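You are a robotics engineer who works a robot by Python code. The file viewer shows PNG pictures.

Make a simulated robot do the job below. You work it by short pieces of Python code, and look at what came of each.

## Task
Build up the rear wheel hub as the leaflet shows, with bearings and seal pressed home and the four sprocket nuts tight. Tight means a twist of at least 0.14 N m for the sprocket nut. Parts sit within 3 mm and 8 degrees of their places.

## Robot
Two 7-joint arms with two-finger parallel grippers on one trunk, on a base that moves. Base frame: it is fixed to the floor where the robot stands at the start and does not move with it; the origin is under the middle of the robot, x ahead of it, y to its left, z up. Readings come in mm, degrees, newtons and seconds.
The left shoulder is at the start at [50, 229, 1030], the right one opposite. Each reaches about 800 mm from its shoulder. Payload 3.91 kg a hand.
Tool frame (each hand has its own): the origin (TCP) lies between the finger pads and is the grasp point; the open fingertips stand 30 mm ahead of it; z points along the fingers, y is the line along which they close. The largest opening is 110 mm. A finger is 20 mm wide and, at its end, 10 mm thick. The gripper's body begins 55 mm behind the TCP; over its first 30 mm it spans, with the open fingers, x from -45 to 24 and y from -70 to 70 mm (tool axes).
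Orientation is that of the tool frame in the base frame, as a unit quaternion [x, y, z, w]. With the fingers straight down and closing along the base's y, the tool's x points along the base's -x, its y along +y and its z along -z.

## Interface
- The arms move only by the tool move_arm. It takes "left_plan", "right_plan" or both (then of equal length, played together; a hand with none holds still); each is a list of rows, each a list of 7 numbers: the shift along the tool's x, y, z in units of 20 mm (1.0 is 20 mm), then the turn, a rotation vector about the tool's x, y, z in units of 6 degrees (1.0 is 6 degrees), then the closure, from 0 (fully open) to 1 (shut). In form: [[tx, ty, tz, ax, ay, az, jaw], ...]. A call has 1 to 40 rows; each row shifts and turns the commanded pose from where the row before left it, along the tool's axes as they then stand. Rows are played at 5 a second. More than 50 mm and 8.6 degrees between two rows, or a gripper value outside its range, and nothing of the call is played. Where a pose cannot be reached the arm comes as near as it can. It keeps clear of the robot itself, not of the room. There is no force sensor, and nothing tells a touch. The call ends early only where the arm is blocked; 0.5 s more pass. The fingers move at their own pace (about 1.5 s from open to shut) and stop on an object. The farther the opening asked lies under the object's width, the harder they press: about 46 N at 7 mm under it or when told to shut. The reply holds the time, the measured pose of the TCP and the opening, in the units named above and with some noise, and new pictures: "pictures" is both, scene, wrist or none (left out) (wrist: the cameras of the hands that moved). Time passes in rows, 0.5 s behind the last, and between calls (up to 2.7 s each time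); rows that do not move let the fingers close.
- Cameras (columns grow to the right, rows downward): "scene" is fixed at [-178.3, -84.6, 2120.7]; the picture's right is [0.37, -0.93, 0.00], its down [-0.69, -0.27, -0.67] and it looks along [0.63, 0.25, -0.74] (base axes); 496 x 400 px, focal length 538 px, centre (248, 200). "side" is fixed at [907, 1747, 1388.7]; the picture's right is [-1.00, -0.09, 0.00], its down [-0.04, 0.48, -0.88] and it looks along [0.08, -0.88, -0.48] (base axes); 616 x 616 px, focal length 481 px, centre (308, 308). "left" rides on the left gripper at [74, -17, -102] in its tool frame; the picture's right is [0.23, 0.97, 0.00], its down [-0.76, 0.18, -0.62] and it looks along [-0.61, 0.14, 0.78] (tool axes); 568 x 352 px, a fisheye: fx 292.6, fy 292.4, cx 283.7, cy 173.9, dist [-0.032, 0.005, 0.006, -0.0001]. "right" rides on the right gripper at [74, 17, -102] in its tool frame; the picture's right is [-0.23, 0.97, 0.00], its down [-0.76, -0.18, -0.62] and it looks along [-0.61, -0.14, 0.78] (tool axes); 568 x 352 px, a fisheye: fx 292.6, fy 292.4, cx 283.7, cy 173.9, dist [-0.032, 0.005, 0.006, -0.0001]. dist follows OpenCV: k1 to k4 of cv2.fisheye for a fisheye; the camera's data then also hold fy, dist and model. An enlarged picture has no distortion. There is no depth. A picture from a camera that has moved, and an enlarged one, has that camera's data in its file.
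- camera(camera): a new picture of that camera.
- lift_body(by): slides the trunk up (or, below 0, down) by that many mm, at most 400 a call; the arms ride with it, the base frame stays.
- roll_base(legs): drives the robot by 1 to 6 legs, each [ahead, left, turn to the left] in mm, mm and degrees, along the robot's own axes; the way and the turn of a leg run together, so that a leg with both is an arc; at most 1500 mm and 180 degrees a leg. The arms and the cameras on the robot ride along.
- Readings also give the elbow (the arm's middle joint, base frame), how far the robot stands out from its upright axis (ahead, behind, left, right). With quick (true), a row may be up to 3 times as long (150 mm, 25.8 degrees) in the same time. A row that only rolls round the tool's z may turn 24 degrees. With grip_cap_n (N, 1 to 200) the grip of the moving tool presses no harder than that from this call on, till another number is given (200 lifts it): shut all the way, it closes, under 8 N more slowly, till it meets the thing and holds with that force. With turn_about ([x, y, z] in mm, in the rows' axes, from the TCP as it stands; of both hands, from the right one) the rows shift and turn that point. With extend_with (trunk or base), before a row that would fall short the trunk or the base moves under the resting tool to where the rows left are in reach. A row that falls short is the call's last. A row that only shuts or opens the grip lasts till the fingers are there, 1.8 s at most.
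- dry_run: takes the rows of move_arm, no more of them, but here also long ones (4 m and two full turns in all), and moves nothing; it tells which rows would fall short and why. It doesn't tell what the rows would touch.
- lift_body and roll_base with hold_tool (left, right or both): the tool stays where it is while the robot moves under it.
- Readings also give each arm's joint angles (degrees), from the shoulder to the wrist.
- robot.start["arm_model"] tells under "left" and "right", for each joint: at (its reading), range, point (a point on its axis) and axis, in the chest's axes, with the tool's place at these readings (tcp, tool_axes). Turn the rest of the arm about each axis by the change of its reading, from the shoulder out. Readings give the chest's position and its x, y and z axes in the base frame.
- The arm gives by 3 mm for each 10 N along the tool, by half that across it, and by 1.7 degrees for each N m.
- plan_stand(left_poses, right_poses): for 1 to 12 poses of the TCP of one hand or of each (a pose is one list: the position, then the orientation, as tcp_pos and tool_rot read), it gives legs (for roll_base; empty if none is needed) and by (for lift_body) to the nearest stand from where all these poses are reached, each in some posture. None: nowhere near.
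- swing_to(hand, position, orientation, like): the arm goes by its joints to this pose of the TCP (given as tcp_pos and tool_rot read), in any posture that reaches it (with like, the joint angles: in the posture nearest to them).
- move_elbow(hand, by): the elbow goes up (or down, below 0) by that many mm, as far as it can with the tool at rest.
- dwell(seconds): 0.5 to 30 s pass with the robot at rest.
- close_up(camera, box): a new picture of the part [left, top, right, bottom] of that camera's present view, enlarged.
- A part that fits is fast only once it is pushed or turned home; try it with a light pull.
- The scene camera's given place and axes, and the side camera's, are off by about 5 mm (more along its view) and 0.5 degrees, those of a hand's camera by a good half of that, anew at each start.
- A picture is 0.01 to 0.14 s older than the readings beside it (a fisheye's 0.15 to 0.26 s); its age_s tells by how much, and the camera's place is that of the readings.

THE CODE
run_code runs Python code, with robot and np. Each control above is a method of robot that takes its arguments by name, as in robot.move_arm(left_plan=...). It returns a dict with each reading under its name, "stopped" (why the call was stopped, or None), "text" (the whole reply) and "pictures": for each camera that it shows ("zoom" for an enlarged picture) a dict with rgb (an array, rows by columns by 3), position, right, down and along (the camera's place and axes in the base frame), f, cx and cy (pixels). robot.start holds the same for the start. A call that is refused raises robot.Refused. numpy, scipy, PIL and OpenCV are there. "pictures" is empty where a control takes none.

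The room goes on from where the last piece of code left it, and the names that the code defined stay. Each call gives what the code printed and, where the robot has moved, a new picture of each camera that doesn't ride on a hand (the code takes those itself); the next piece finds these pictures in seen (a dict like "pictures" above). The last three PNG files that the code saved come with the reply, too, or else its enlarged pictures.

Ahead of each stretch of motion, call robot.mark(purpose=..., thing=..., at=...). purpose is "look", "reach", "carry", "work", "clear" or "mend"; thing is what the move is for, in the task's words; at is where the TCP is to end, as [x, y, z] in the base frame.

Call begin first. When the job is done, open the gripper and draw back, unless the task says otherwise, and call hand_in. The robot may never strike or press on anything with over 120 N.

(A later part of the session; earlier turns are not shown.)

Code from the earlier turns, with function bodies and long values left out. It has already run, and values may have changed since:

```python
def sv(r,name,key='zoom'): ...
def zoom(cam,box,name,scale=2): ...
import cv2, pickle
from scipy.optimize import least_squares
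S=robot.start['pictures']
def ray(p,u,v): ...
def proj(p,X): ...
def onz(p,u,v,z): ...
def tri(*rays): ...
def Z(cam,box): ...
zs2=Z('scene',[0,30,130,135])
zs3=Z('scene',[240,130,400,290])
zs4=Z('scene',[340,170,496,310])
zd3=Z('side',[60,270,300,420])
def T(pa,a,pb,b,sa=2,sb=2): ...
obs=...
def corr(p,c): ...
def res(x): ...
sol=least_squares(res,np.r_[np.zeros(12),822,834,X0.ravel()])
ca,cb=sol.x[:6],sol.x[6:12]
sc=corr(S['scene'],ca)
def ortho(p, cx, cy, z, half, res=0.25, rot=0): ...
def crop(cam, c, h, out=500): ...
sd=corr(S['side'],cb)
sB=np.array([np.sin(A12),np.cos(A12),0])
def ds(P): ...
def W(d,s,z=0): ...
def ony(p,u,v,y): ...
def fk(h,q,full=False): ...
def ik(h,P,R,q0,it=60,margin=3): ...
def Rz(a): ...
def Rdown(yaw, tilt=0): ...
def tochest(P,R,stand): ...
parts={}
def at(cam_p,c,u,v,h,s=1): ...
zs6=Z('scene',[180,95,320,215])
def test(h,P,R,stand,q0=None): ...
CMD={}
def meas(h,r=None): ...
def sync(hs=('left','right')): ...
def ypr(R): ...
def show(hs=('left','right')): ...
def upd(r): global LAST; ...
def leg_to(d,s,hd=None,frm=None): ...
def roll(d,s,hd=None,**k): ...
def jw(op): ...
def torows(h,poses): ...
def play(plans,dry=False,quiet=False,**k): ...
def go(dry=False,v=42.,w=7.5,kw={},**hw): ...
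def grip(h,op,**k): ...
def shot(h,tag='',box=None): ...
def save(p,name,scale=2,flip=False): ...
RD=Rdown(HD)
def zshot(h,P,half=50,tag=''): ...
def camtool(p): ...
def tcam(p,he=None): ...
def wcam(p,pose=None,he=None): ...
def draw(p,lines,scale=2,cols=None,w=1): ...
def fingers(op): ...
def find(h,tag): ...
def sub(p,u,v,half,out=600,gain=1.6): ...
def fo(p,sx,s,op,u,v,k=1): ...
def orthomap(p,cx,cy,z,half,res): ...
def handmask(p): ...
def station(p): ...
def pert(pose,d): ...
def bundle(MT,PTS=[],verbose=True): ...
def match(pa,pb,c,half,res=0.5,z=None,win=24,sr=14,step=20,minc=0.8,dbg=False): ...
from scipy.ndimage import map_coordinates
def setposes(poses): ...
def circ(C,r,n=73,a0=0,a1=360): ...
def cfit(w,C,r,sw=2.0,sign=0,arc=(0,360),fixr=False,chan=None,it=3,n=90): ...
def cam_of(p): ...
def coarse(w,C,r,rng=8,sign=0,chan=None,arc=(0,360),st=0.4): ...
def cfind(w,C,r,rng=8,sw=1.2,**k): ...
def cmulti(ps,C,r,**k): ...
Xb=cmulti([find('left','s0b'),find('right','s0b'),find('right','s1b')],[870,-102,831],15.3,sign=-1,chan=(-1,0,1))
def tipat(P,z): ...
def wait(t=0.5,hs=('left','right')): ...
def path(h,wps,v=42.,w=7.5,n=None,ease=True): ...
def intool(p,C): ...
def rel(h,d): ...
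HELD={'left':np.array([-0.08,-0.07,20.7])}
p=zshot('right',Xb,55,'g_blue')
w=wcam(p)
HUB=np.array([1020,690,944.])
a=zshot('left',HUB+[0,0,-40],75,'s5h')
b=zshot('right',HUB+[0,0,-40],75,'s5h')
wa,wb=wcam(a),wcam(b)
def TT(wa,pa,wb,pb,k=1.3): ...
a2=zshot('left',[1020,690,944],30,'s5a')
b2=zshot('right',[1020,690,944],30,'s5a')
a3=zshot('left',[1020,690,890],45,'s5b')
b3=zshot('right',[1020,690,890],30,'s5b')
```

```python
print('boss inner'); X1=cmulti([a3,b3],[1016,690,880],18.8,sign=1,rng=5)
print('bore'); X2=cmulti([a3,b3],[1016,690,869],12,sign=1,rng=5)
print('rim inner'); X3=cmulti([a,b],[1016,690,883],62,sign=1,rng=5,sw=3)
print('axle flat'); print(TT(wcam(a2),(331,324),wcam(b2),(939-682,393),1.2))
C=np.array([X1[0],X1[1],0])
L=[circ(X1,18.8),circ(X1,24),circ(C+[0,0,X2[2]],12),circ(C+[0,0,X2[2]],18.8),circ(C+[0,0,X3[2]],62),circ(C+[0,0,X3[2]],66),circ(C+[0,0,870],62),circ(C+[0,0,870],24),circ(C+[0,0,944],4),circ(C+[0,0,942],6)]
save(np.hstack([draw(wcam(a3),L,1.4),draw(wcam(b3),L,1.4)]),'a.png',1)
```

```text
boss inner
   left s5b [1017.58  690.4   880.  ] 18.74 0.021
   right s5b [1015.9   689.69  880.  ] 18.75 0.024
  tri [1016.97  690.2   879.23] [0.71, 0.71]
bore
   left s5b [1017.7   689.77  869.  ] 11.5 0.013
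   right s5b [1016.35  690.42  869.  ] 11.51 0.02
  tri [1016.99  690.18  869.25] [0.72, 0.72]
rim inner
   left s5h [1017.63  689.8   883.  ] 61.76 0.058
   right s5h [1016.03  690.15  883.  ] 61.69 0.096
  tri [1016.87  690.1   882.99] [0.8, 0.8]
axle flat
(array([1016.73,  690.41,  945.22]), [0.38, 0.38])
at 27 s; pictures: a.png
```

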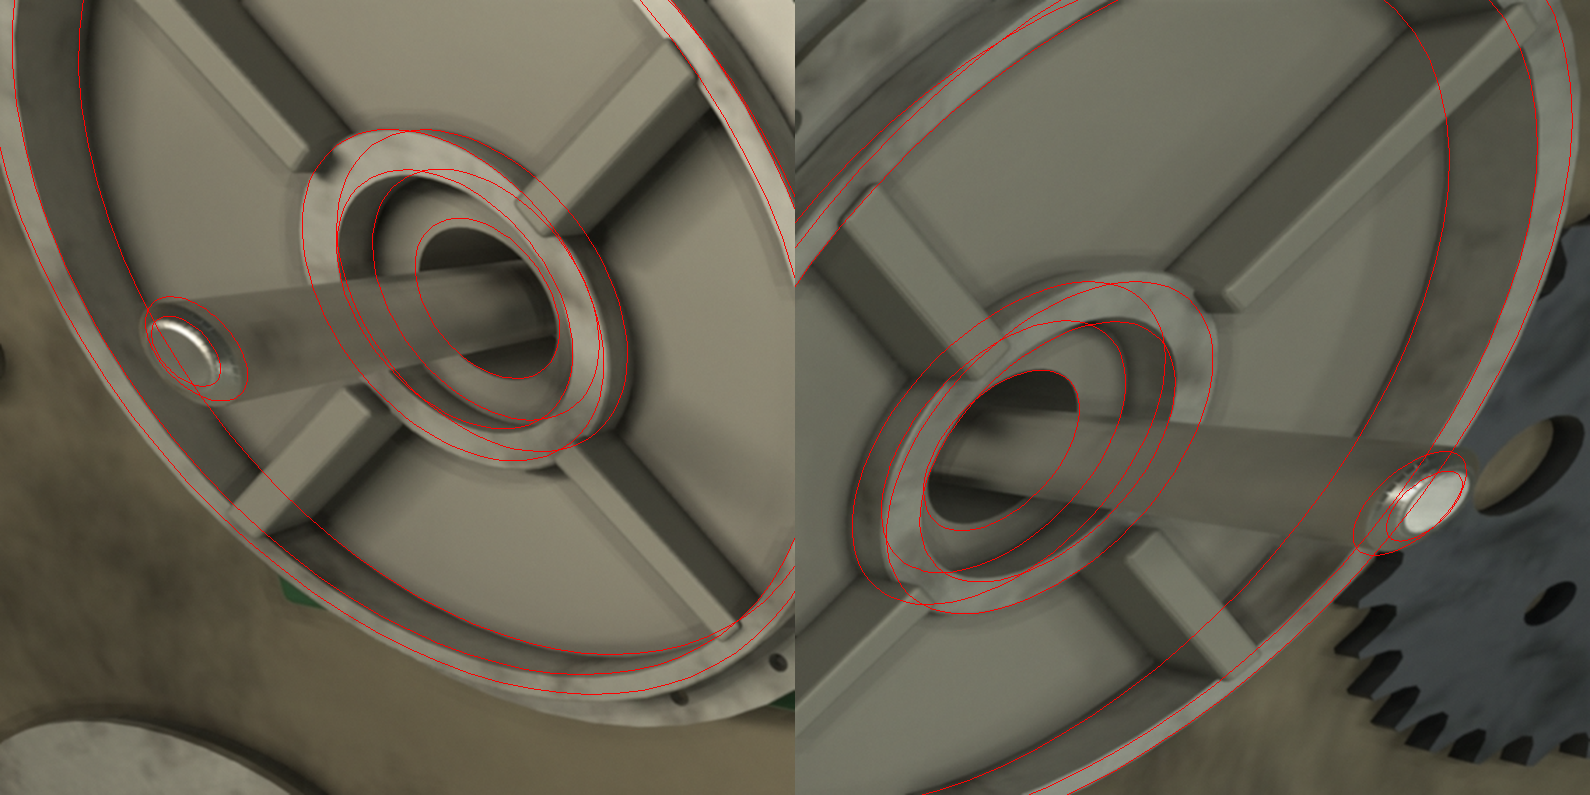

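```python
HUB=np.array([1017.0,690.2,0])
def edges(w,C,r,sw,sign,chan=None,arc=(0,360),n=120,mask=None):
    im=w['rgb'].astype(np.float32); im=im.mean(2) if chan is None else im@np.array(chan,np.float32)
    im=cv2.GaussianBlur(im,(0,0),1.0); a=np.radians(np.linspace(arc[0],arc[1],n,endpoint=False)); U=np.stack([np.cos(a),np.sin(a),0*a],1)
    t=np.linspace(-sw,sw,61); X=np.array(C)+U[:,None]*(r+t)[None,:,None]; uv=proj(w,X.reshape(-1,3)); H,W_=im.shape
    v=map_coordinates(im,[uv[:,1],uv[:,0]],order=3,mode='nearest').reshape(n,-1); g=np.gradient(v,axis=1); g=np.abs(g) if sign==0 else g*sign
    j=g[:,1:-1].argmax(1)+1; i=np.arange(n); st=g[i,j]; off=np.clip(0.5*(g[i,j-1]-g[i,j+1])/(g[i,j-1]-2*st+g[i,j+1]-1e-9),-1,1)
    E=np.array(C)+U*(r+t[j]+off*(t[1]-t[0]))[:,None]; e=proj(w,E)
    ok=(e[:,0]>3)&(e[:,0]<W_-4)&(e[:,1]>3)&(e[:,1]<H-4)&(j>1)&(j<59)
    if mask is not None: ok&=mask[np.clip(e[:,1],0,H-1).astype(int),np.clip(e[:,0],0,W_-1).astype(int)]==0
    if ok.any(): ok&=st>0.3*np.percentile(st[ok],75)
    return E[ok]
def fitmodel(p,C0,circles,d0=(0,0,0),sw=2.5,freez=True):
    """shift of a stack of level circles (z,r,sign[,chan]) as this picture sees it"""
    w=cam_of(p); o=np.array(w['position']); d=np.array(d0,float); mask=handmask(p) if 'hand' in p else None
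    for it in range(4):
        Es=[edges(w,[C0[0]+d[0],C0[1]+d[1],c[0]+d[2]],c[1],sw,c[2],c[3] if len(c)>3 else None,mask=mask) for c in circles]
        def f(x):
            out=[]
            for c,E in zip(circles,Es):
                v=E-o; X=o+v*((c[0]+x[2]-o[2])/v[:,2])[:,None]; out.append(np.linalg.norm(X[:,:2]-C0[:2]-x[:2],axis=1)-c[1])
            return np.concatenate(out+[[0 if freez else (x[2]-d0[2])*100]])
        s=least_squares(f,d,loss='cauchy',f_scale=0.15 if it else 0.4); d=s.x; sw=max(sw*0.55,0.7)
    return d,[len(E) for E in Es],round(float(np.median(np.abs(s.fun))),3)
HUBC=[(879.2,18.75,1),(869.2,11.5,1),(883,61.75,1)]
for q in(a,b,a3,b3): print(fitmodel(q,HUB,HUBC))
robot.mark(purpose='carry',thing='spacer tube',at=[1017,690,915])
go(left=[([1017,690.2,1034],RD,None)],v=30)
p=zshot('left',HUB+[0,0,900],80,'s6h'); d,n,e=fitmodel(p,HUB,HUBC); print(d,n,e)
print('axle in tool',intool(p,HUB+d+[0,0,945]))
p2=zshot('left',HUB+[0,0,965],45,'s6a'); w=tcam(p2)
def toolcirc(p,C,r,**k):
    # a circle square to the tool's z, in the tool frame
    return cfind(tcam(p),C,r,**k)
print('held',toolcirc(p2,HELD['left'],6.39,sign=1,rng=3))
L=[circ(HUB+d+[0,0,945],3.9),circ(HUB+d+[0,0,943],6)]
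save(np.hstack([draw(wcam(p),[circ(HUB+d+[0,0,c[0]],c[1]) for c in HUBC],1.3),draw(wcam(p2),L,1.3)]),'a.png',1)
```

```text
(array([ 0.63, -0.37, -0.01]), [95, 94, 107], 0.056)
(array([-0.76,  0.25, -0.42]), [95, 94, 105], 0.107)
(array([ 0.65, -0.13,  0.33]), [93, 93, 65], 0.027)
(array([-0.91, -0.2 ,  0.41]), [98, 97, 45], 0.033)
t 28.5 stopped None base [664.4, 732.5, -12.6] ds [497.14 854.89] chest [664.8, 731.8, 1133.4]
  left [1017.8  691.9 1033.5] (-11.7, array([-0.1,  0.2])) open 20.9 q [109.5, 23.6, -93.1, 112.9, 108.5, -87.7, 89.1] meas-cmd [ 0.8  1.7 -0.5]
[ 0.78 -1.    0.68] [102, 90, 66] 0.03
axle in tool [-0.74 -2.98 87.8 ]
held (array([-0.11, -0.05, 20.7 ]), np.float64(6.389792455550387), 0.004024055175245511)
at 28 s; pictures: scene, side, a.png
```

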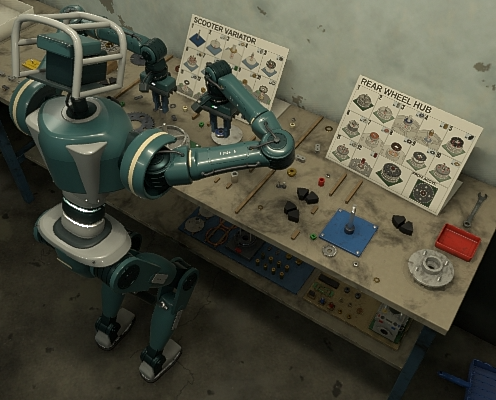

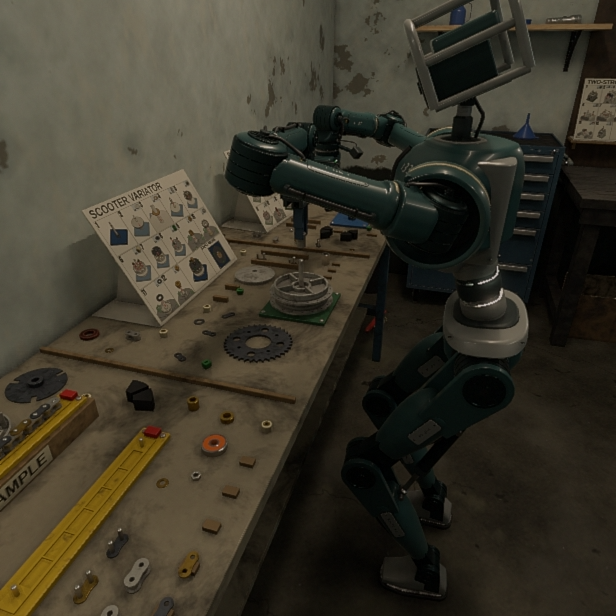

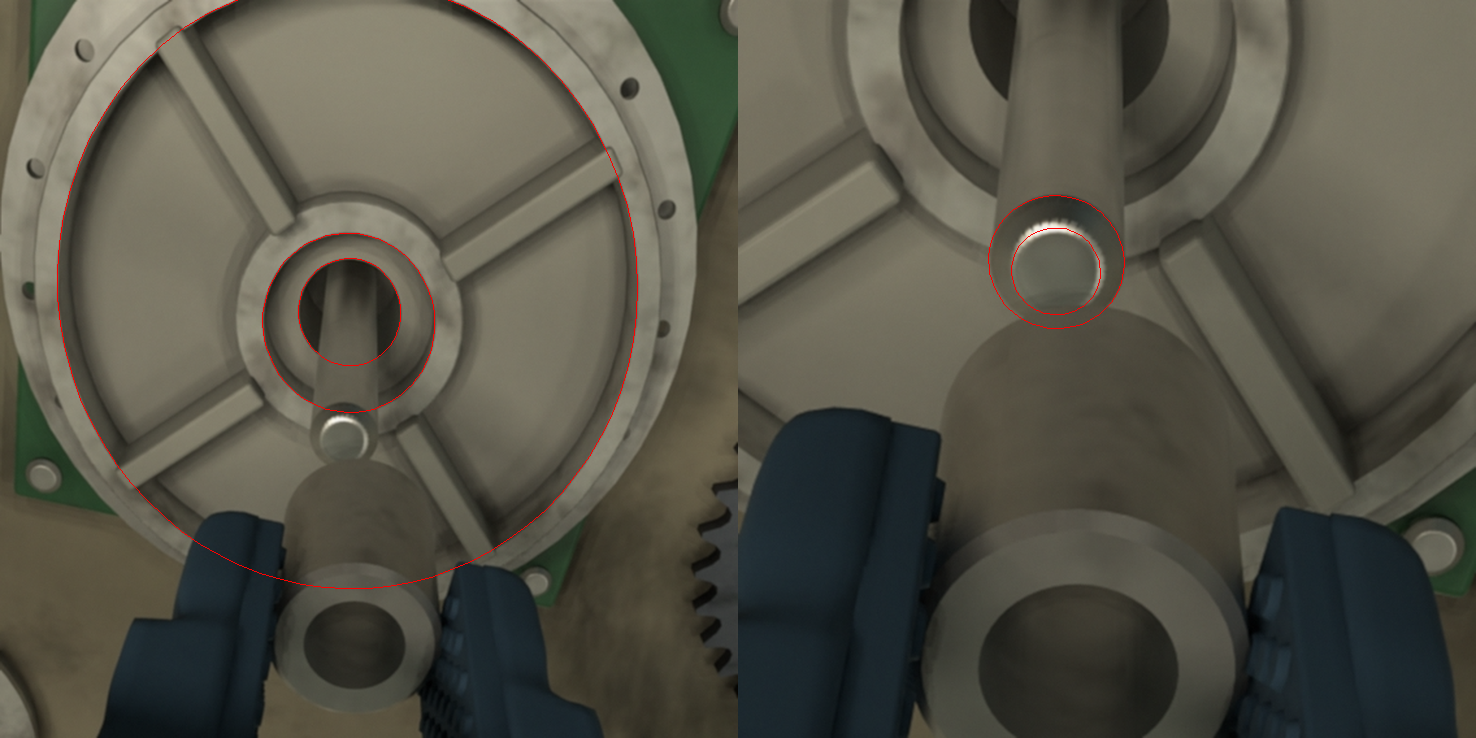

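```python
def go(dry=False,v=42.,w=7.5,kw={},settle=1,**hw):
    pl={h:path(h,x,v,w) for h,x in hw.items()}
    n=max(len(x) for x in pl.values()); pl={h:path(h,x,v,w,n=n) for h,x in hw.items()}
    pl={h:x+[x[-1]]*settle for h,x in pl.items()}
    return play(pl,dry,**kw)
def sidez(P,half_px=51,cam='side',name=None,scale=1.5):
    c=sd if cam=='side' else sc; u,v=proj(c,P)[0]; k=1 if cam=='side' else 400/496
    p=corr(Z(cam,[float(u-half_px),float(v-half_px*k),float(u+half_px),float(v+half_px*k)]),cb if cam=='side' else ca)
    if name: save(p,name,scale)
    return p
go(left=[(rel('left',[-0.2,-2.0,-29]),None,None,12)])
p=zshot('left',HUB+[0,0,900],85,'s7h'); d,n,e=fitmodel(p,HUB,HUBC); print(d,n,e)
print('axle in tool',intool(p,HUB+d+[0,0,945]))
q=sidez(HUB+[0,0,945]); save(np.hstack([sub(q,308,308,110,738,1.8)['rgb'],draw(wcam(p),[circ(HUB+d+[0,0,c[0]],c[1]) for c in HUBC],1.3)]),'a.png',1)
```

```text
t 29.7 stopped None base [664.4, 732.5, -12.6] ds [497.14 854.89] chest [666.9, 732.3, 1129.9]
  left [1017.3  688.5 1005.2] (-11.8, array([-0.1,  0.2])) open 20.9 q [108.1, 23.1, -96.1, 113.9, 105.8, -84.6, 89.8] meas-cmd [0.5 0.3 0.2]
[ 1.25 -0.64  1.29] [104, 91, 68] 0.029
axle in tool [-0.86  1.02 58.91]
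at 30 s; pictures: scene, side, a.png
```

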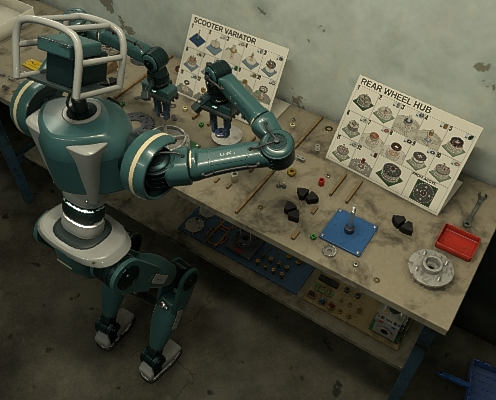

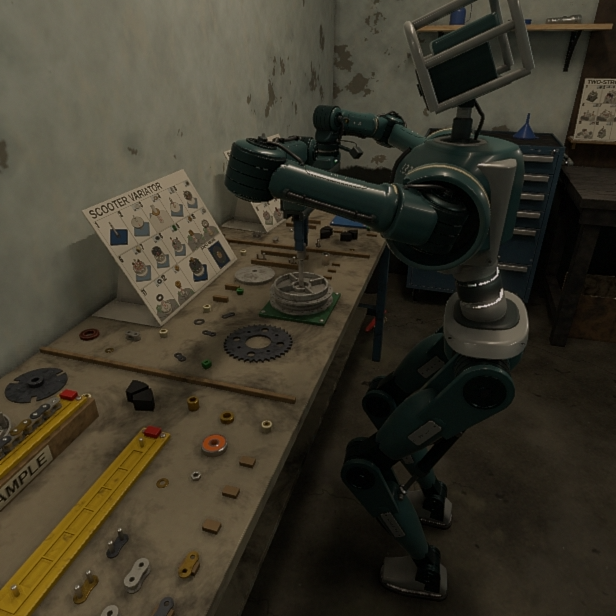

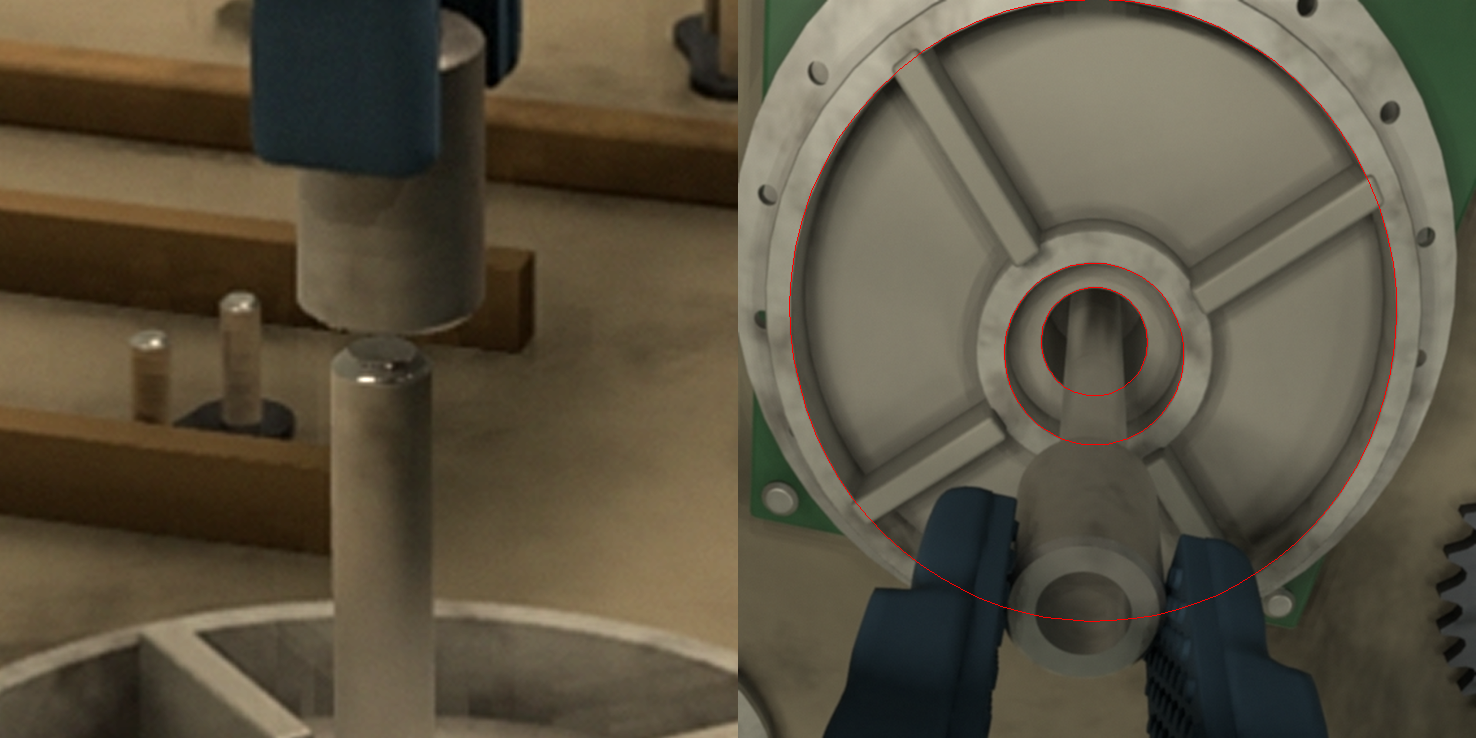

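```python
def toolshift(h,v): return meas(h)[1]@np.array([v[0],v[1],0.])*[1,1,0]
c=toolshift('left',np.array([-0.86,1.02,0])-HELD['left']); print(c)
P=rel('left',c)
go(left=[(P+[0,0,-2],None,None,2),(P+[0,0,-14],None,None,5)],settle=0)
if abs(meas('left')[0][2]-CMD['left'][0][2])<2.0:
    go(left=[(P+[0,0,-75],None,None,18),(P+[0,0,-93.5],None,None,7)])
p=zshot('left',HUB+[0,0,885],85,'s8h')
q=sidez(HUB+[0,0,900]); save(np.hstack([sub(q,308,308,150,738,1.8)['rgb'],draw(p,[],1.3)]),'a.png',1)
```

```text
[0.99 0.91 0.  ]
t 30.9 stopped None base [664.4, 732.5, -12.6] ds [497.14 854.89] chest [667.0, 732.3, 1129.9]
  left [1019.2  691.   991.1] (-11.8, array([-0.1,  0.2])) open 20.9 q [106.6, 23.1, -97.3, 114.3, 103.9, -83.4, 90.0] meas-cmd [1.41 1.89 0.1 ]
t 32.6 stopped None base [664.4, 732.5, -12.6] ds [497.14 854.89] chest [665.9, 732.1, 1131.7]
  left [1017.9  690.6  911.7] (-11.7, array([-0.1,  0.2])) open 20.9 q [98.7, 21.9, -104.7, 114.8, 92.8, -76.4, 92.2] meas-cmd [0.11 1.49 0.2 ]
at 33 s; pictures: scene, side, a.png
```

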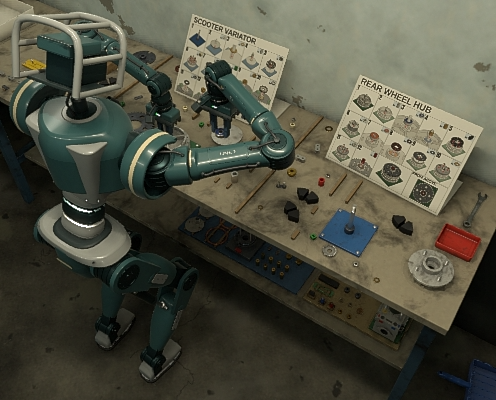

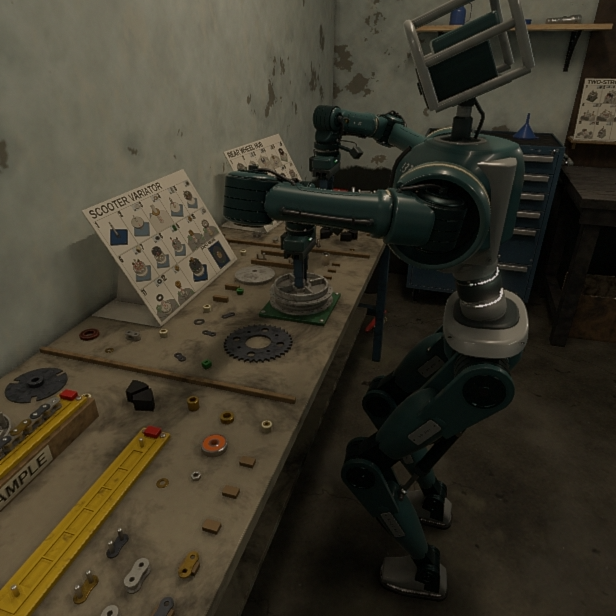

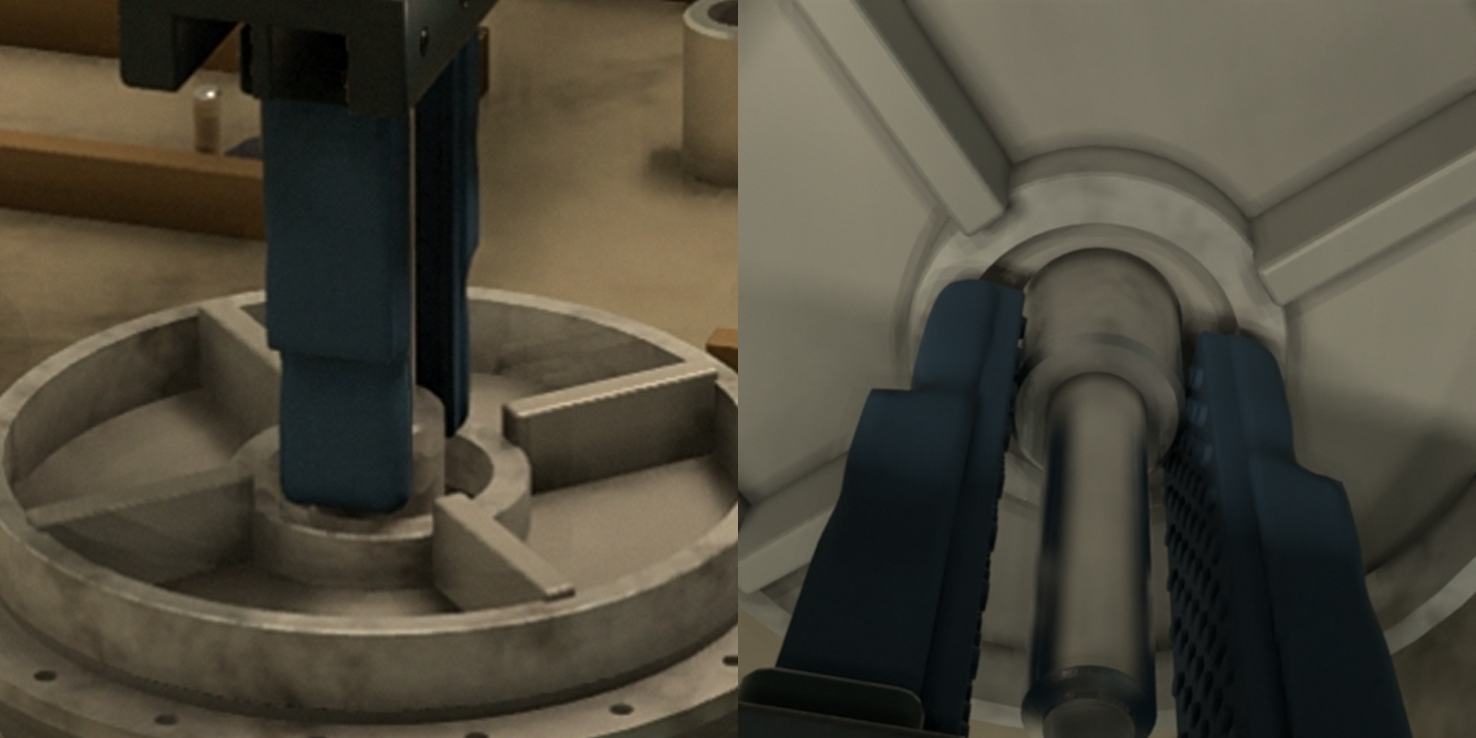

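```python
robot.mark(purpose='clear',thing='spacer tube',at=[1018,690,990])
grip('left',40)
p=zshot('left',HUB+[0,0,885],60,'s9h'); 
KN={'axle':np.array([1017.2,690.1,945]),'tB':np.array([1063.3,-77.6,853.1]),'blue':np.array([871,-101.6,830.9])}
def res2(x):
    r=list(res(x)); X=x[14:].reshape(-1,3)
    for o,P in zip(obs,X):
        if o[0] in KN: r+=list((P-KN[o[0]])/0.5)
    r.append((x[12]-818.8)/0.3); return np.array(r)
sol2=least_squares(res2,sol.x); ca,cb=sol2.x[:6],sol2.x[6:12]; print(ca,cb,sol2.cost); sc=corr(S['scene'],ca); sd=corr(S['side'],cb)
EST={o[0]:P for o,P in zip(obs,sol2.x[14:].reshape(-1,3))}
for k,v in EST.items(): print(k,v)
for k,n in(('brass','br'),('orange','or'),('spr','spr'),('red','red'),('w1','w1'),('w2','w2'),('w3','w3'),('w4','w4'),('n1','n1')): parts[k]=EST[n]
parts['n3']=at(zs3,ca,267,112,7);parts['n4']=at(zs3,ca,338,335,7);parts['n2']=at(zs6,ca,789,160,7,2)
parts['seal']=at(zd3,cb,151,555,7,2); parts['carrier']=at(zs4,ca,316,265,40)
parts['D1']=at(zs3,ca,216,160,24);parts['D2']=at(zs3,ca,178,200,24);parts['D3']=at(zs3,ca,454,233,24);parts['D4']=at(zs2,ca,832,392,24,2)
save(p,'a.png',1.3)
```

```text
t 33.2 stopped None base [664.4, 732.5, -12.6] ds [497.14 854.89] chest [665.8, 732.2, 1131.7]
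  left [1017.8  690.5  911.5] (-11.7, array([-0.1,  0.2])) open 39.8 q [98.7, 21.9, -104.7, 114.8, 92.8, -76.4, 92.2] meas-cmd [0.01 1.39 0.  ]
[ 4.03  2.67 -2.87 -0.31  0.26  0.25] [-1.52  3.86  3.48 -0.07  0.1  -0.1 ] 6.544768418427303
axle [1017.19  690.15  944.61]
s1 [961.03 777.13 831.38]
s2 [930.32 634.4  831.26]
spr [1093.16  871.31  825.32]
w1 [1166.02 1265.75  820.91]
n1 [1119.33 1250.31  825.98]
or [1107.43 1187.53  831.71]
br [1170.02 1094.26  839.39]
w2 [1406.34  928.54  820.87]
w3 [893.71 296.82 820.9 ]
w4 [ 760.14 -109.67  820.86]
red [1063.6   146.75  844.09]
tA [972.33 419.37 853.36]
tB [1063.28  -77.76  853.03]
blue [ 870.99 -101.59  831.09]
dw [1249.89  791.99  821.03]
vax [898.07   8.11 946.35]
at 33 s; pictures: scene, side, a.png
```

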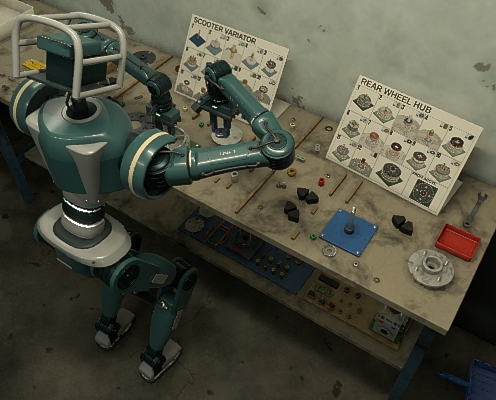

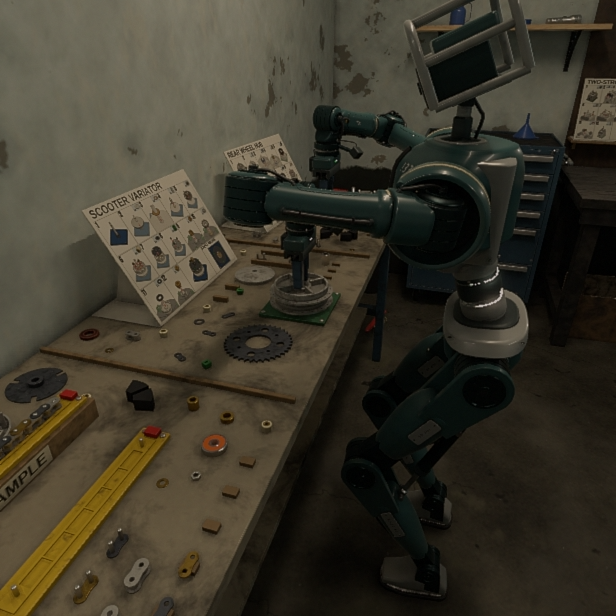

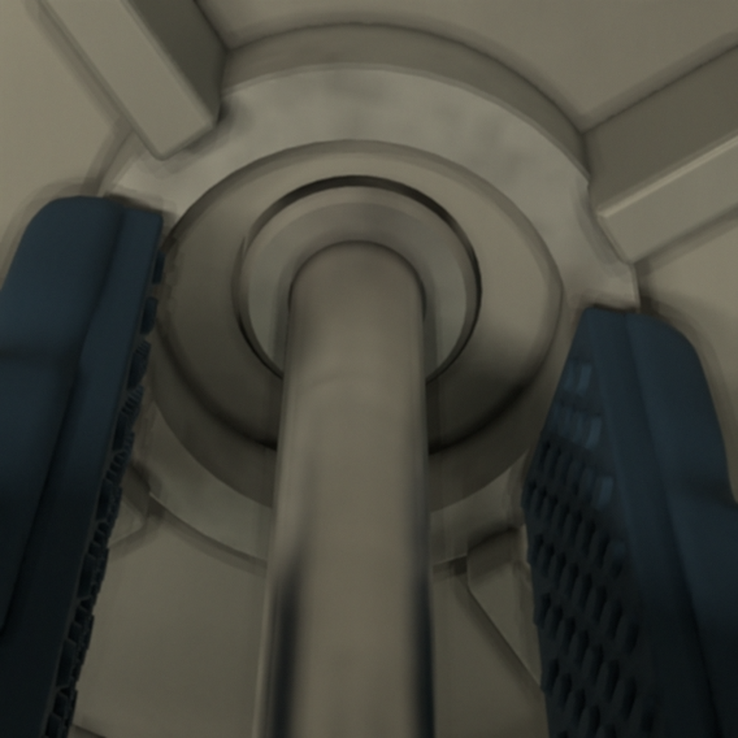

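```python
HUB=np.array([1017.6,690.1,0])
robot.mark(purpose='carry',thing='blue bearing (left hand goes to the brass sleeve)',at=[1017.6,690.1,905])
B=parts['brass']
go(left=[(rel('left',[0,0,70]),None,None,25),(W(860,960,1005),None,None),(B*[1,1,0]+[-10,-50,985],None,None),(tipat(B,880),RD,None,30)],
   right=[(rel('right',[0,3,0]),None,None,1),(HUB+[-8,-50,1030],RD,None),(HUB+[0,0,989],RD,None,20)])
def over(h,circles,zt,held=None,half=85,zc=900,show_=True):
    p=zshot(h,HUB+[0,0,zc],half,'hub'); d,n,e=fitmodel(p,HUB,circles); t=intool(p,HUB+d+[0,0,zt]); print('hub shift',d,n,e,'target in tool',t)
    return p,d,t
p,d,t=over('right',HUBC,945)
p2=zshot('right',meas('right')[0]+[0,0,-24],55,'held'); print('held',toolcirc(p2,HELD['right'],6.41,sign=1,rng=3))
q=sidez(HUB+[0,0,945]); save(np.hstack([sub(q,308,308,110,738,1.8)['rgb'],draw(wcam(p),[circ(HUB+d+[0,0,c[0]],c[1]) for c in HUBC],1.3)]),'a.png',1)
pb=zshot('left',B,60,'brass'); print(cfind(wcam(pb),B,6.4,sign=1)); save(pb,'b.png',1)
```

```text
t 37.7 stopped None base [664.4, 732.5, -12.6] ds [497.14 854.89] chest [666.4, 731.9, 1134.4]
  left [1171.1 1096.7  909.4] (-11.8, array([-0.1,  0.2])) open 39.8 q [97.6, 79.7, -105.0, 96.7, 90.4, -82.7, 17.5] meas-cmd [ 1.08  2.44 -0.6 ]
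  right [1018.1  690.4  989.1] (-11.8, array([ 0.1, -0. ])) open 35.9 q [97.4, 10.5, -88.8, 104.8, -82.5, 90.5, -86.3] meas-cmd [0.5 0.3 0.1]
hub shift [ 0.12  0.16 -0.26] [97, 97, 70] 0.023 target in tool [ 0.44 -0.23 44.36]
held (array([-0.43, -0.23, 23.6 ]), np.float64(6.44212469925049), 0.008804233235020664)
(array([1171.18, 1094.82,  839.39]), np.float64(6.329074503794514), 0.00722680694658262)
at 38 s; pictures: scene, side, a.png, b.png
```

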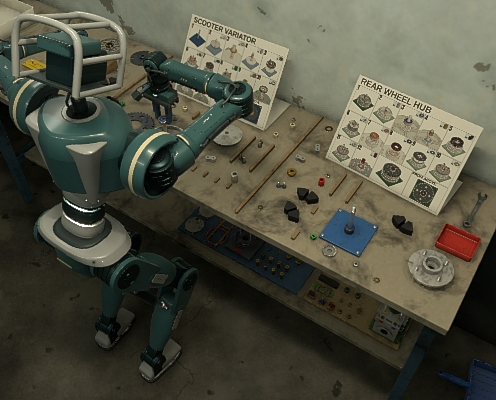

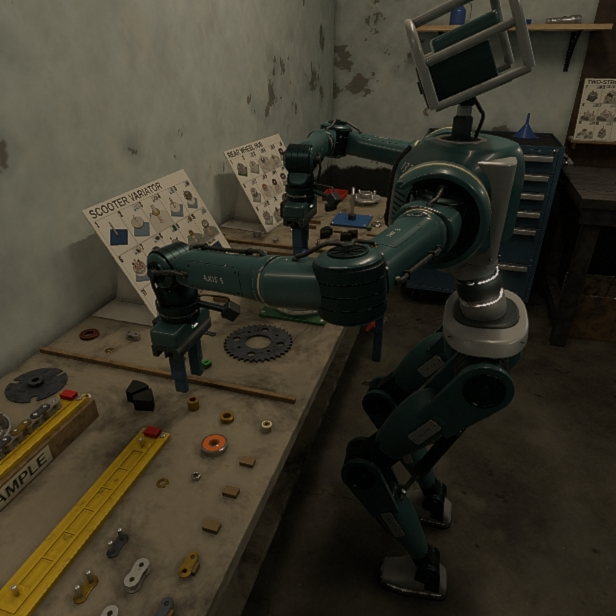

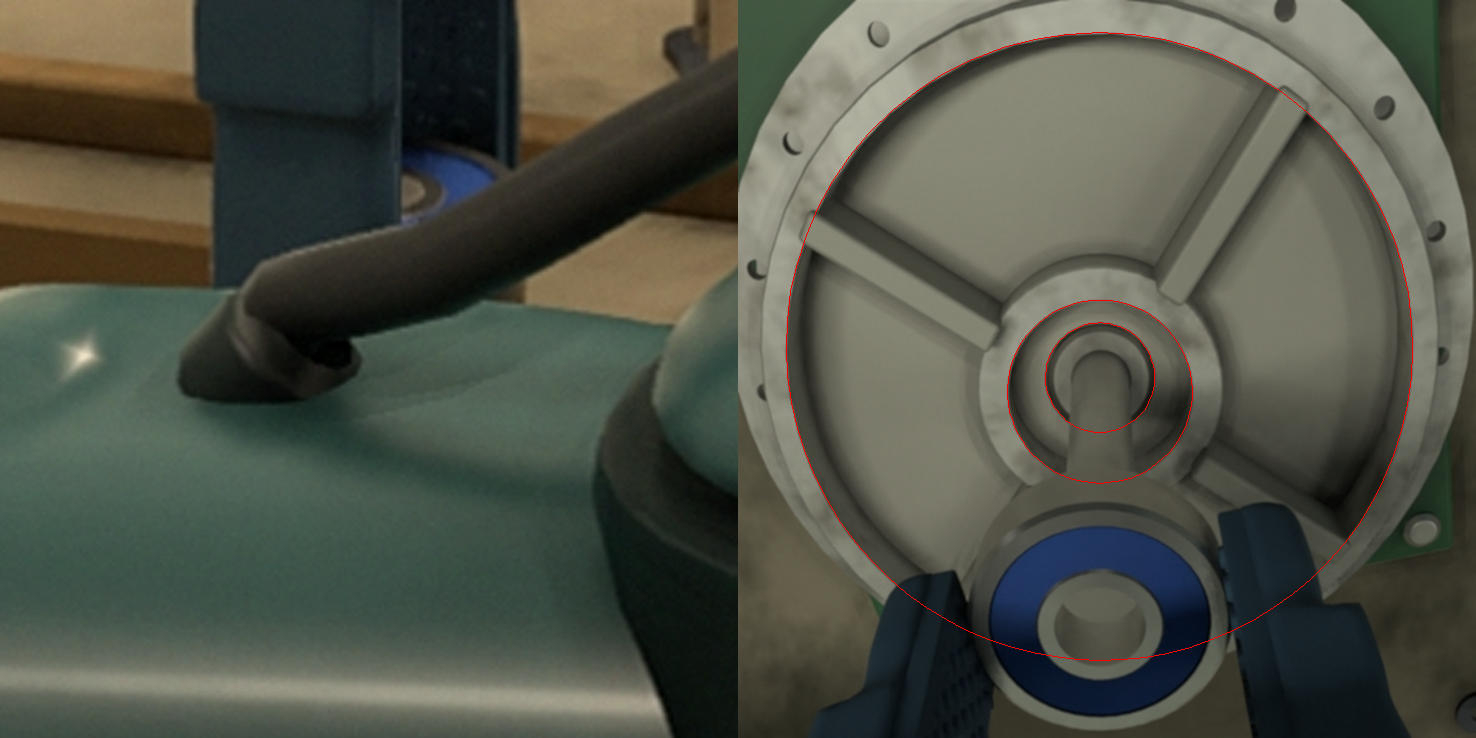

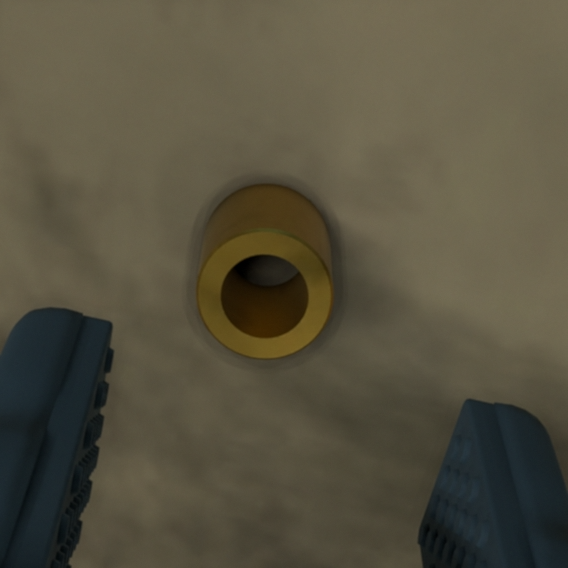

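```python
HELD['right']=np.array([-0.43,-0.23,23.6])
def slide(h,c,zend,z1=14,tol=2.0):
    P=rel(h,c); z0=meas(h)[0][2]; e0=z0-CMD[h][0][2]
    go(settle=0,**{h:[(P+[0,0,-2],None,None,2),(P+[0,0,-z1],None,None,5)]})
    e=meas(h)[0][2]-CMD[h][0][2]-e0
    if abs(e)>tol: print('held up by',e); return False
    dz=zend-z0
    wp=[(P+[0,0,dz+12],None,None,18)] if dz+12<-z1-3 else []
    go(**{h:wp+[(P+[0,0,dz],None,None,5)]}); return True
slide('right',toolshift('right',t-HELD['right']),910.5,z1=18)
p=zshot('right',HUB+[0,0,885],60,'s10h'); print('held',toolcirc(p,HELD['right'],15.23,sign=-1,chan=(-1,0,1),rng=3))
save(p,'a.png',1.3)
```

```text
t 39.1 stopped None base [664.4, 732.5, -12.6] ds [497.14 854.89] chest [666.5, 732.0, 1134.3]
  right [1017.8  690.2  972.4] (-11.8, array([ 0.1, -0. ])) open 35.9 q [95.8, 10.6, -90.4, 105.4, -84.5, 89.0, -86.0] meas-cmd [ 1.05 -0.08  1.4 ]
t 40.5 stopped None base [664.4, 732.5, -12.6] ds [497.14 854.89] chest [666.5, 732.0, 1134.2]
  right [1016.9  689.7  909. ] (-11.8, array([ 0.1, -0. ])) open 35.9 q [90.8, 10.2, -96.8, 105.3, -91.2, 83.2, -85.6] meas-cmd [ 0.15 -0.58 -1.4 ]
held (array([-0.17, -0.19, 23.6 ]), np.float64(15.237990768033912), 0.034758604705698914)
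at 41 s; pictures: scene, side, a.png
```

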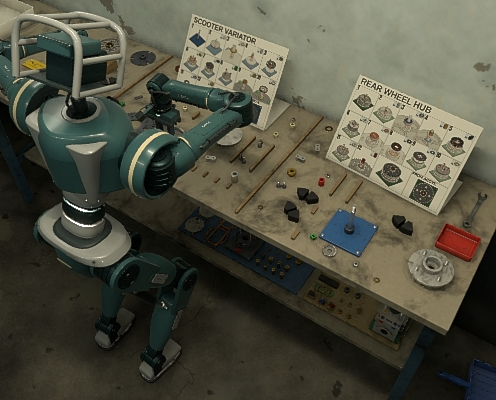

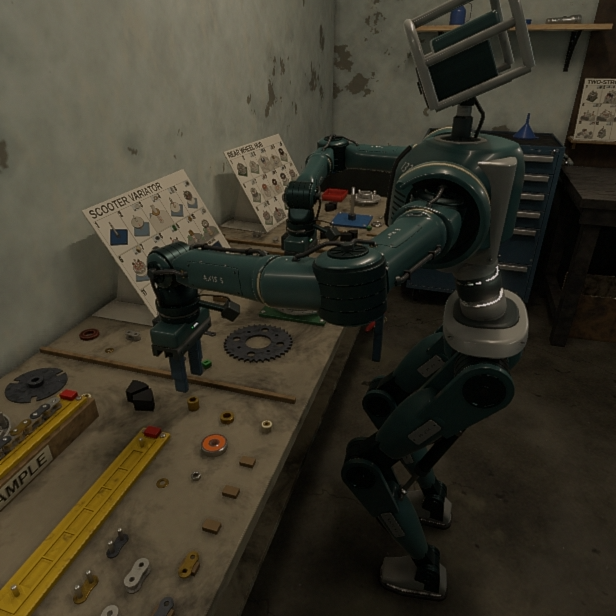

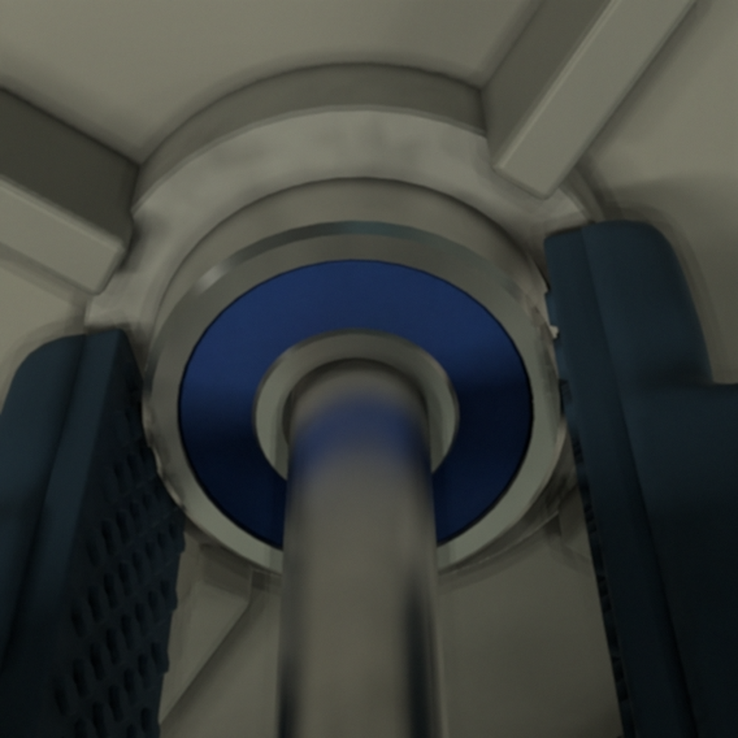

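```python
robot.mark(purpose='work',thing='blue bearing',at=[1017.3,690,911])
grip('right',46,quiet=True)
go(right=[(rel('right',[0,0,10]),None,None,10)],settle=0)
grip('right',21)
def ringz(p,C,r,sign,chan=None):
    """height of a level ring of radius r on the axle, from where its centre's ray meets the axle and from its size"""
    w=cam_of(p); d,n,e=fitmodel(p,C,[(C[2],r,sign,chan)],sw=3); return np.array(C)+d,n,e
p=zshot('right',HUB+[0,0,885],70,'s11h'); print(cfind(wcam(p),HUB+[0,0,885],15.23,sign=-1,chan=(-1,0,1),rng=5,arc=(120,220)))
go(right=[(rel('right',[0,0,-8]),None,None,4),(rel('right',[0,0,-23]),None,None,3)])
p2=zshot('right',HUB+[0,0,885],70,'s12h')
save(np.hstack([p['rgb'],p2['rgb']]),'a.png',1.3)
```

```text
t 41.8 stopped None base [664.4, 732.5, -12.6] ds [497.14 854.89] chest [666.5, 732.0, 1134.2]
  right [1017.2  690.1  921.3] (-11.8, array([0.2, 0.1])) open 46.3 q [91.7, 10.3, -95.8, 105.5, -90.0, 84.1, -85.6] meas-cmd [ 0.45 -0.18  0.9 ]
t 42.6 stopped None base [664.4, 732.5, -12.6] ds [497.14 854.89] chest [666.5, 732.0, 1134.2]
  right [1017.2  690.   921.2] (-11.8, array([0.2, 0.1])) open 20.9 q [91.7, 10.3, -95.8, 105.5, -90.0, 84.1, -85.6] meas-cmd [ 0.45 -0.28  0.8 ]
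(array([1016.23,  690.26,  885.  ]), np.float64(15.027332850738716), 0.00962166981942314)
t 44.7 stopped None base [664.4, 732.5, -12.6] ds [497.14 854.89] chest [664.7, 732.1, 1135.0]
  right [1017.6  689.9  912.7] (-11.8, array([ 0.2, -0. ])) open 21.0 q [90.7, 10.0, -96.6, 105.0, -91.1, 83.5, -85.8] meas-cmd [ 0.85 -0.38 15.3 ]
at 45 s; pictures: scene, side, a.png
```

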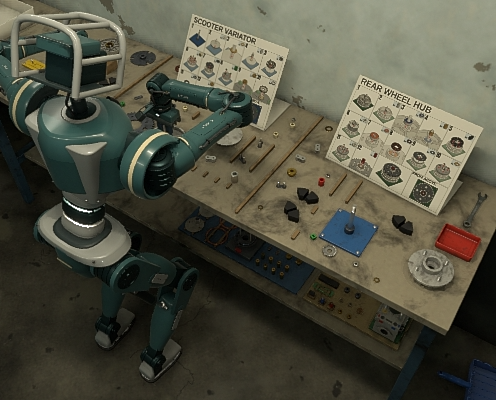

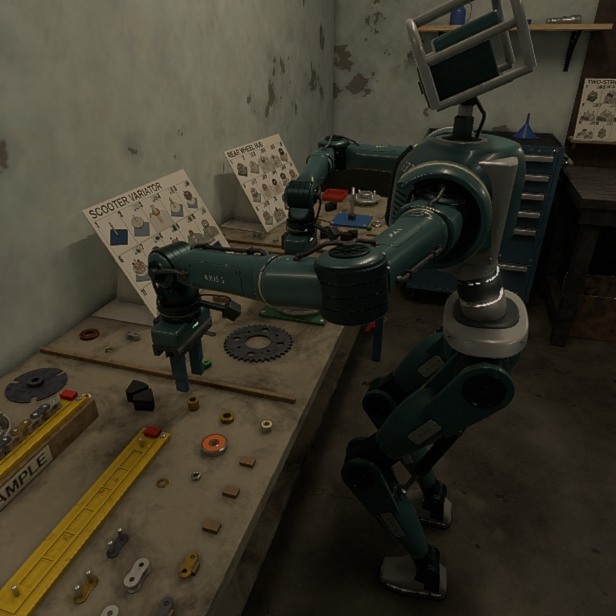

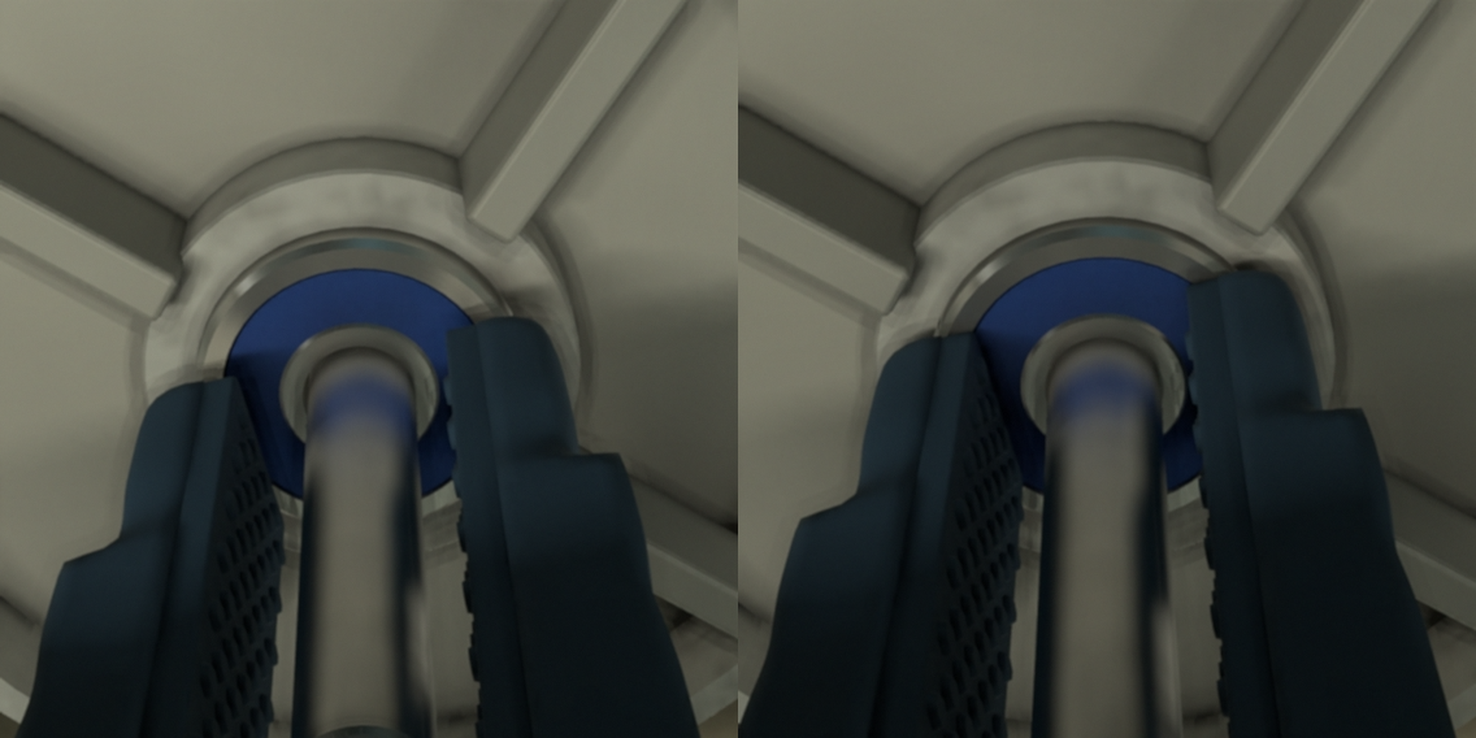

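```python
def onaxis(w,C,r,z,sign,chan=None,arc=(130,210),sw=2.0):
    """height at which a ring of radius r about the axis C fits the edges seen"""
    o=np.array(w['position'])
    for it in range(3):
        E=edges(w,[C[0],C[1],z],r,sw,sign,chan,arc=arc,n=50); v=E-o
        s=least_squares(lambda x:np.linalg.norm((o+v*((x[0]-o[2])/v[:,2])[:,None])[:,:2]-C[:2],axis=1)-r,[z],loss='cauchy',f_scale=0.1); z=s.x[0]; sw=max(sw/2,.6)
    return round(z,2),round(float(np.median(np.abs(s.fun))),3)
pw=zshot('right',HUB+[0,0,885],130,'s12w'); d,n,e=fitmodel(pw,HUB,[(883,61.75,1),(879.2,24,-1)]); print(d,n,e)
for q in(p,p2):
    w=wcam(q); print('boss',onaxis(w,HUB,24,879.2,-1),'seat mouth',onaxis(w,HUB,18.75,879.2,1,sw=0.8),'blue',onaxis(w,HUB,15.23,883,-1,(-1,0,1)),'inner',onaxis(w,HUB,8.65,883,1,(-1,0,1),arc=(90,250)))
for q in (find('right','g_blue'),):
    w=wcam(q); c=np.array([871.8,-102.4,0]); print('on bench: blue',onaxis(w,c,15.23,831,-1,(-1,0,1)),'inner',onaxis(w,c,8.65,831,1,(-1,0,1),arc=(90,250)))
p3=zshot('right',HUB+[-18,4,881],25,'s12c'); w=wcam(p3)
save(np.hstack([draw(wcam(pw),[circ(HUB+d+[0,0,883],61.75),circ(HUB+d+[0,0,879.2],24)],1.3),draw(w,[circ(HUB+[0,0,879.2],24),circ(HUB+[0,0,879.2],18.75),circ(HUB+[0,0,881.2],15.23)],1.3)]),'a.png',1)
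```

```text
[ 0.38 -0.16  1.41] [70, 2] 0.044
boss (np.float64(878.41), 0.077) seat mouth (np.float64(879.65), 0.093) blue (np.float64(882.44), 0.148) inner (np.float64(882.05), 0.138)
boss (np.float64(880.23), 0.035) seat mouth (np.float64(881.39), 0.045) blue (np.float64(883.26), 0.042) inner (np.float64(882.32), 0.064)
on bench: blue (np.float64(830.43), 0.014) inner (np.float64(829.75), 0.066)
at 45 s; pictures: a.png
```

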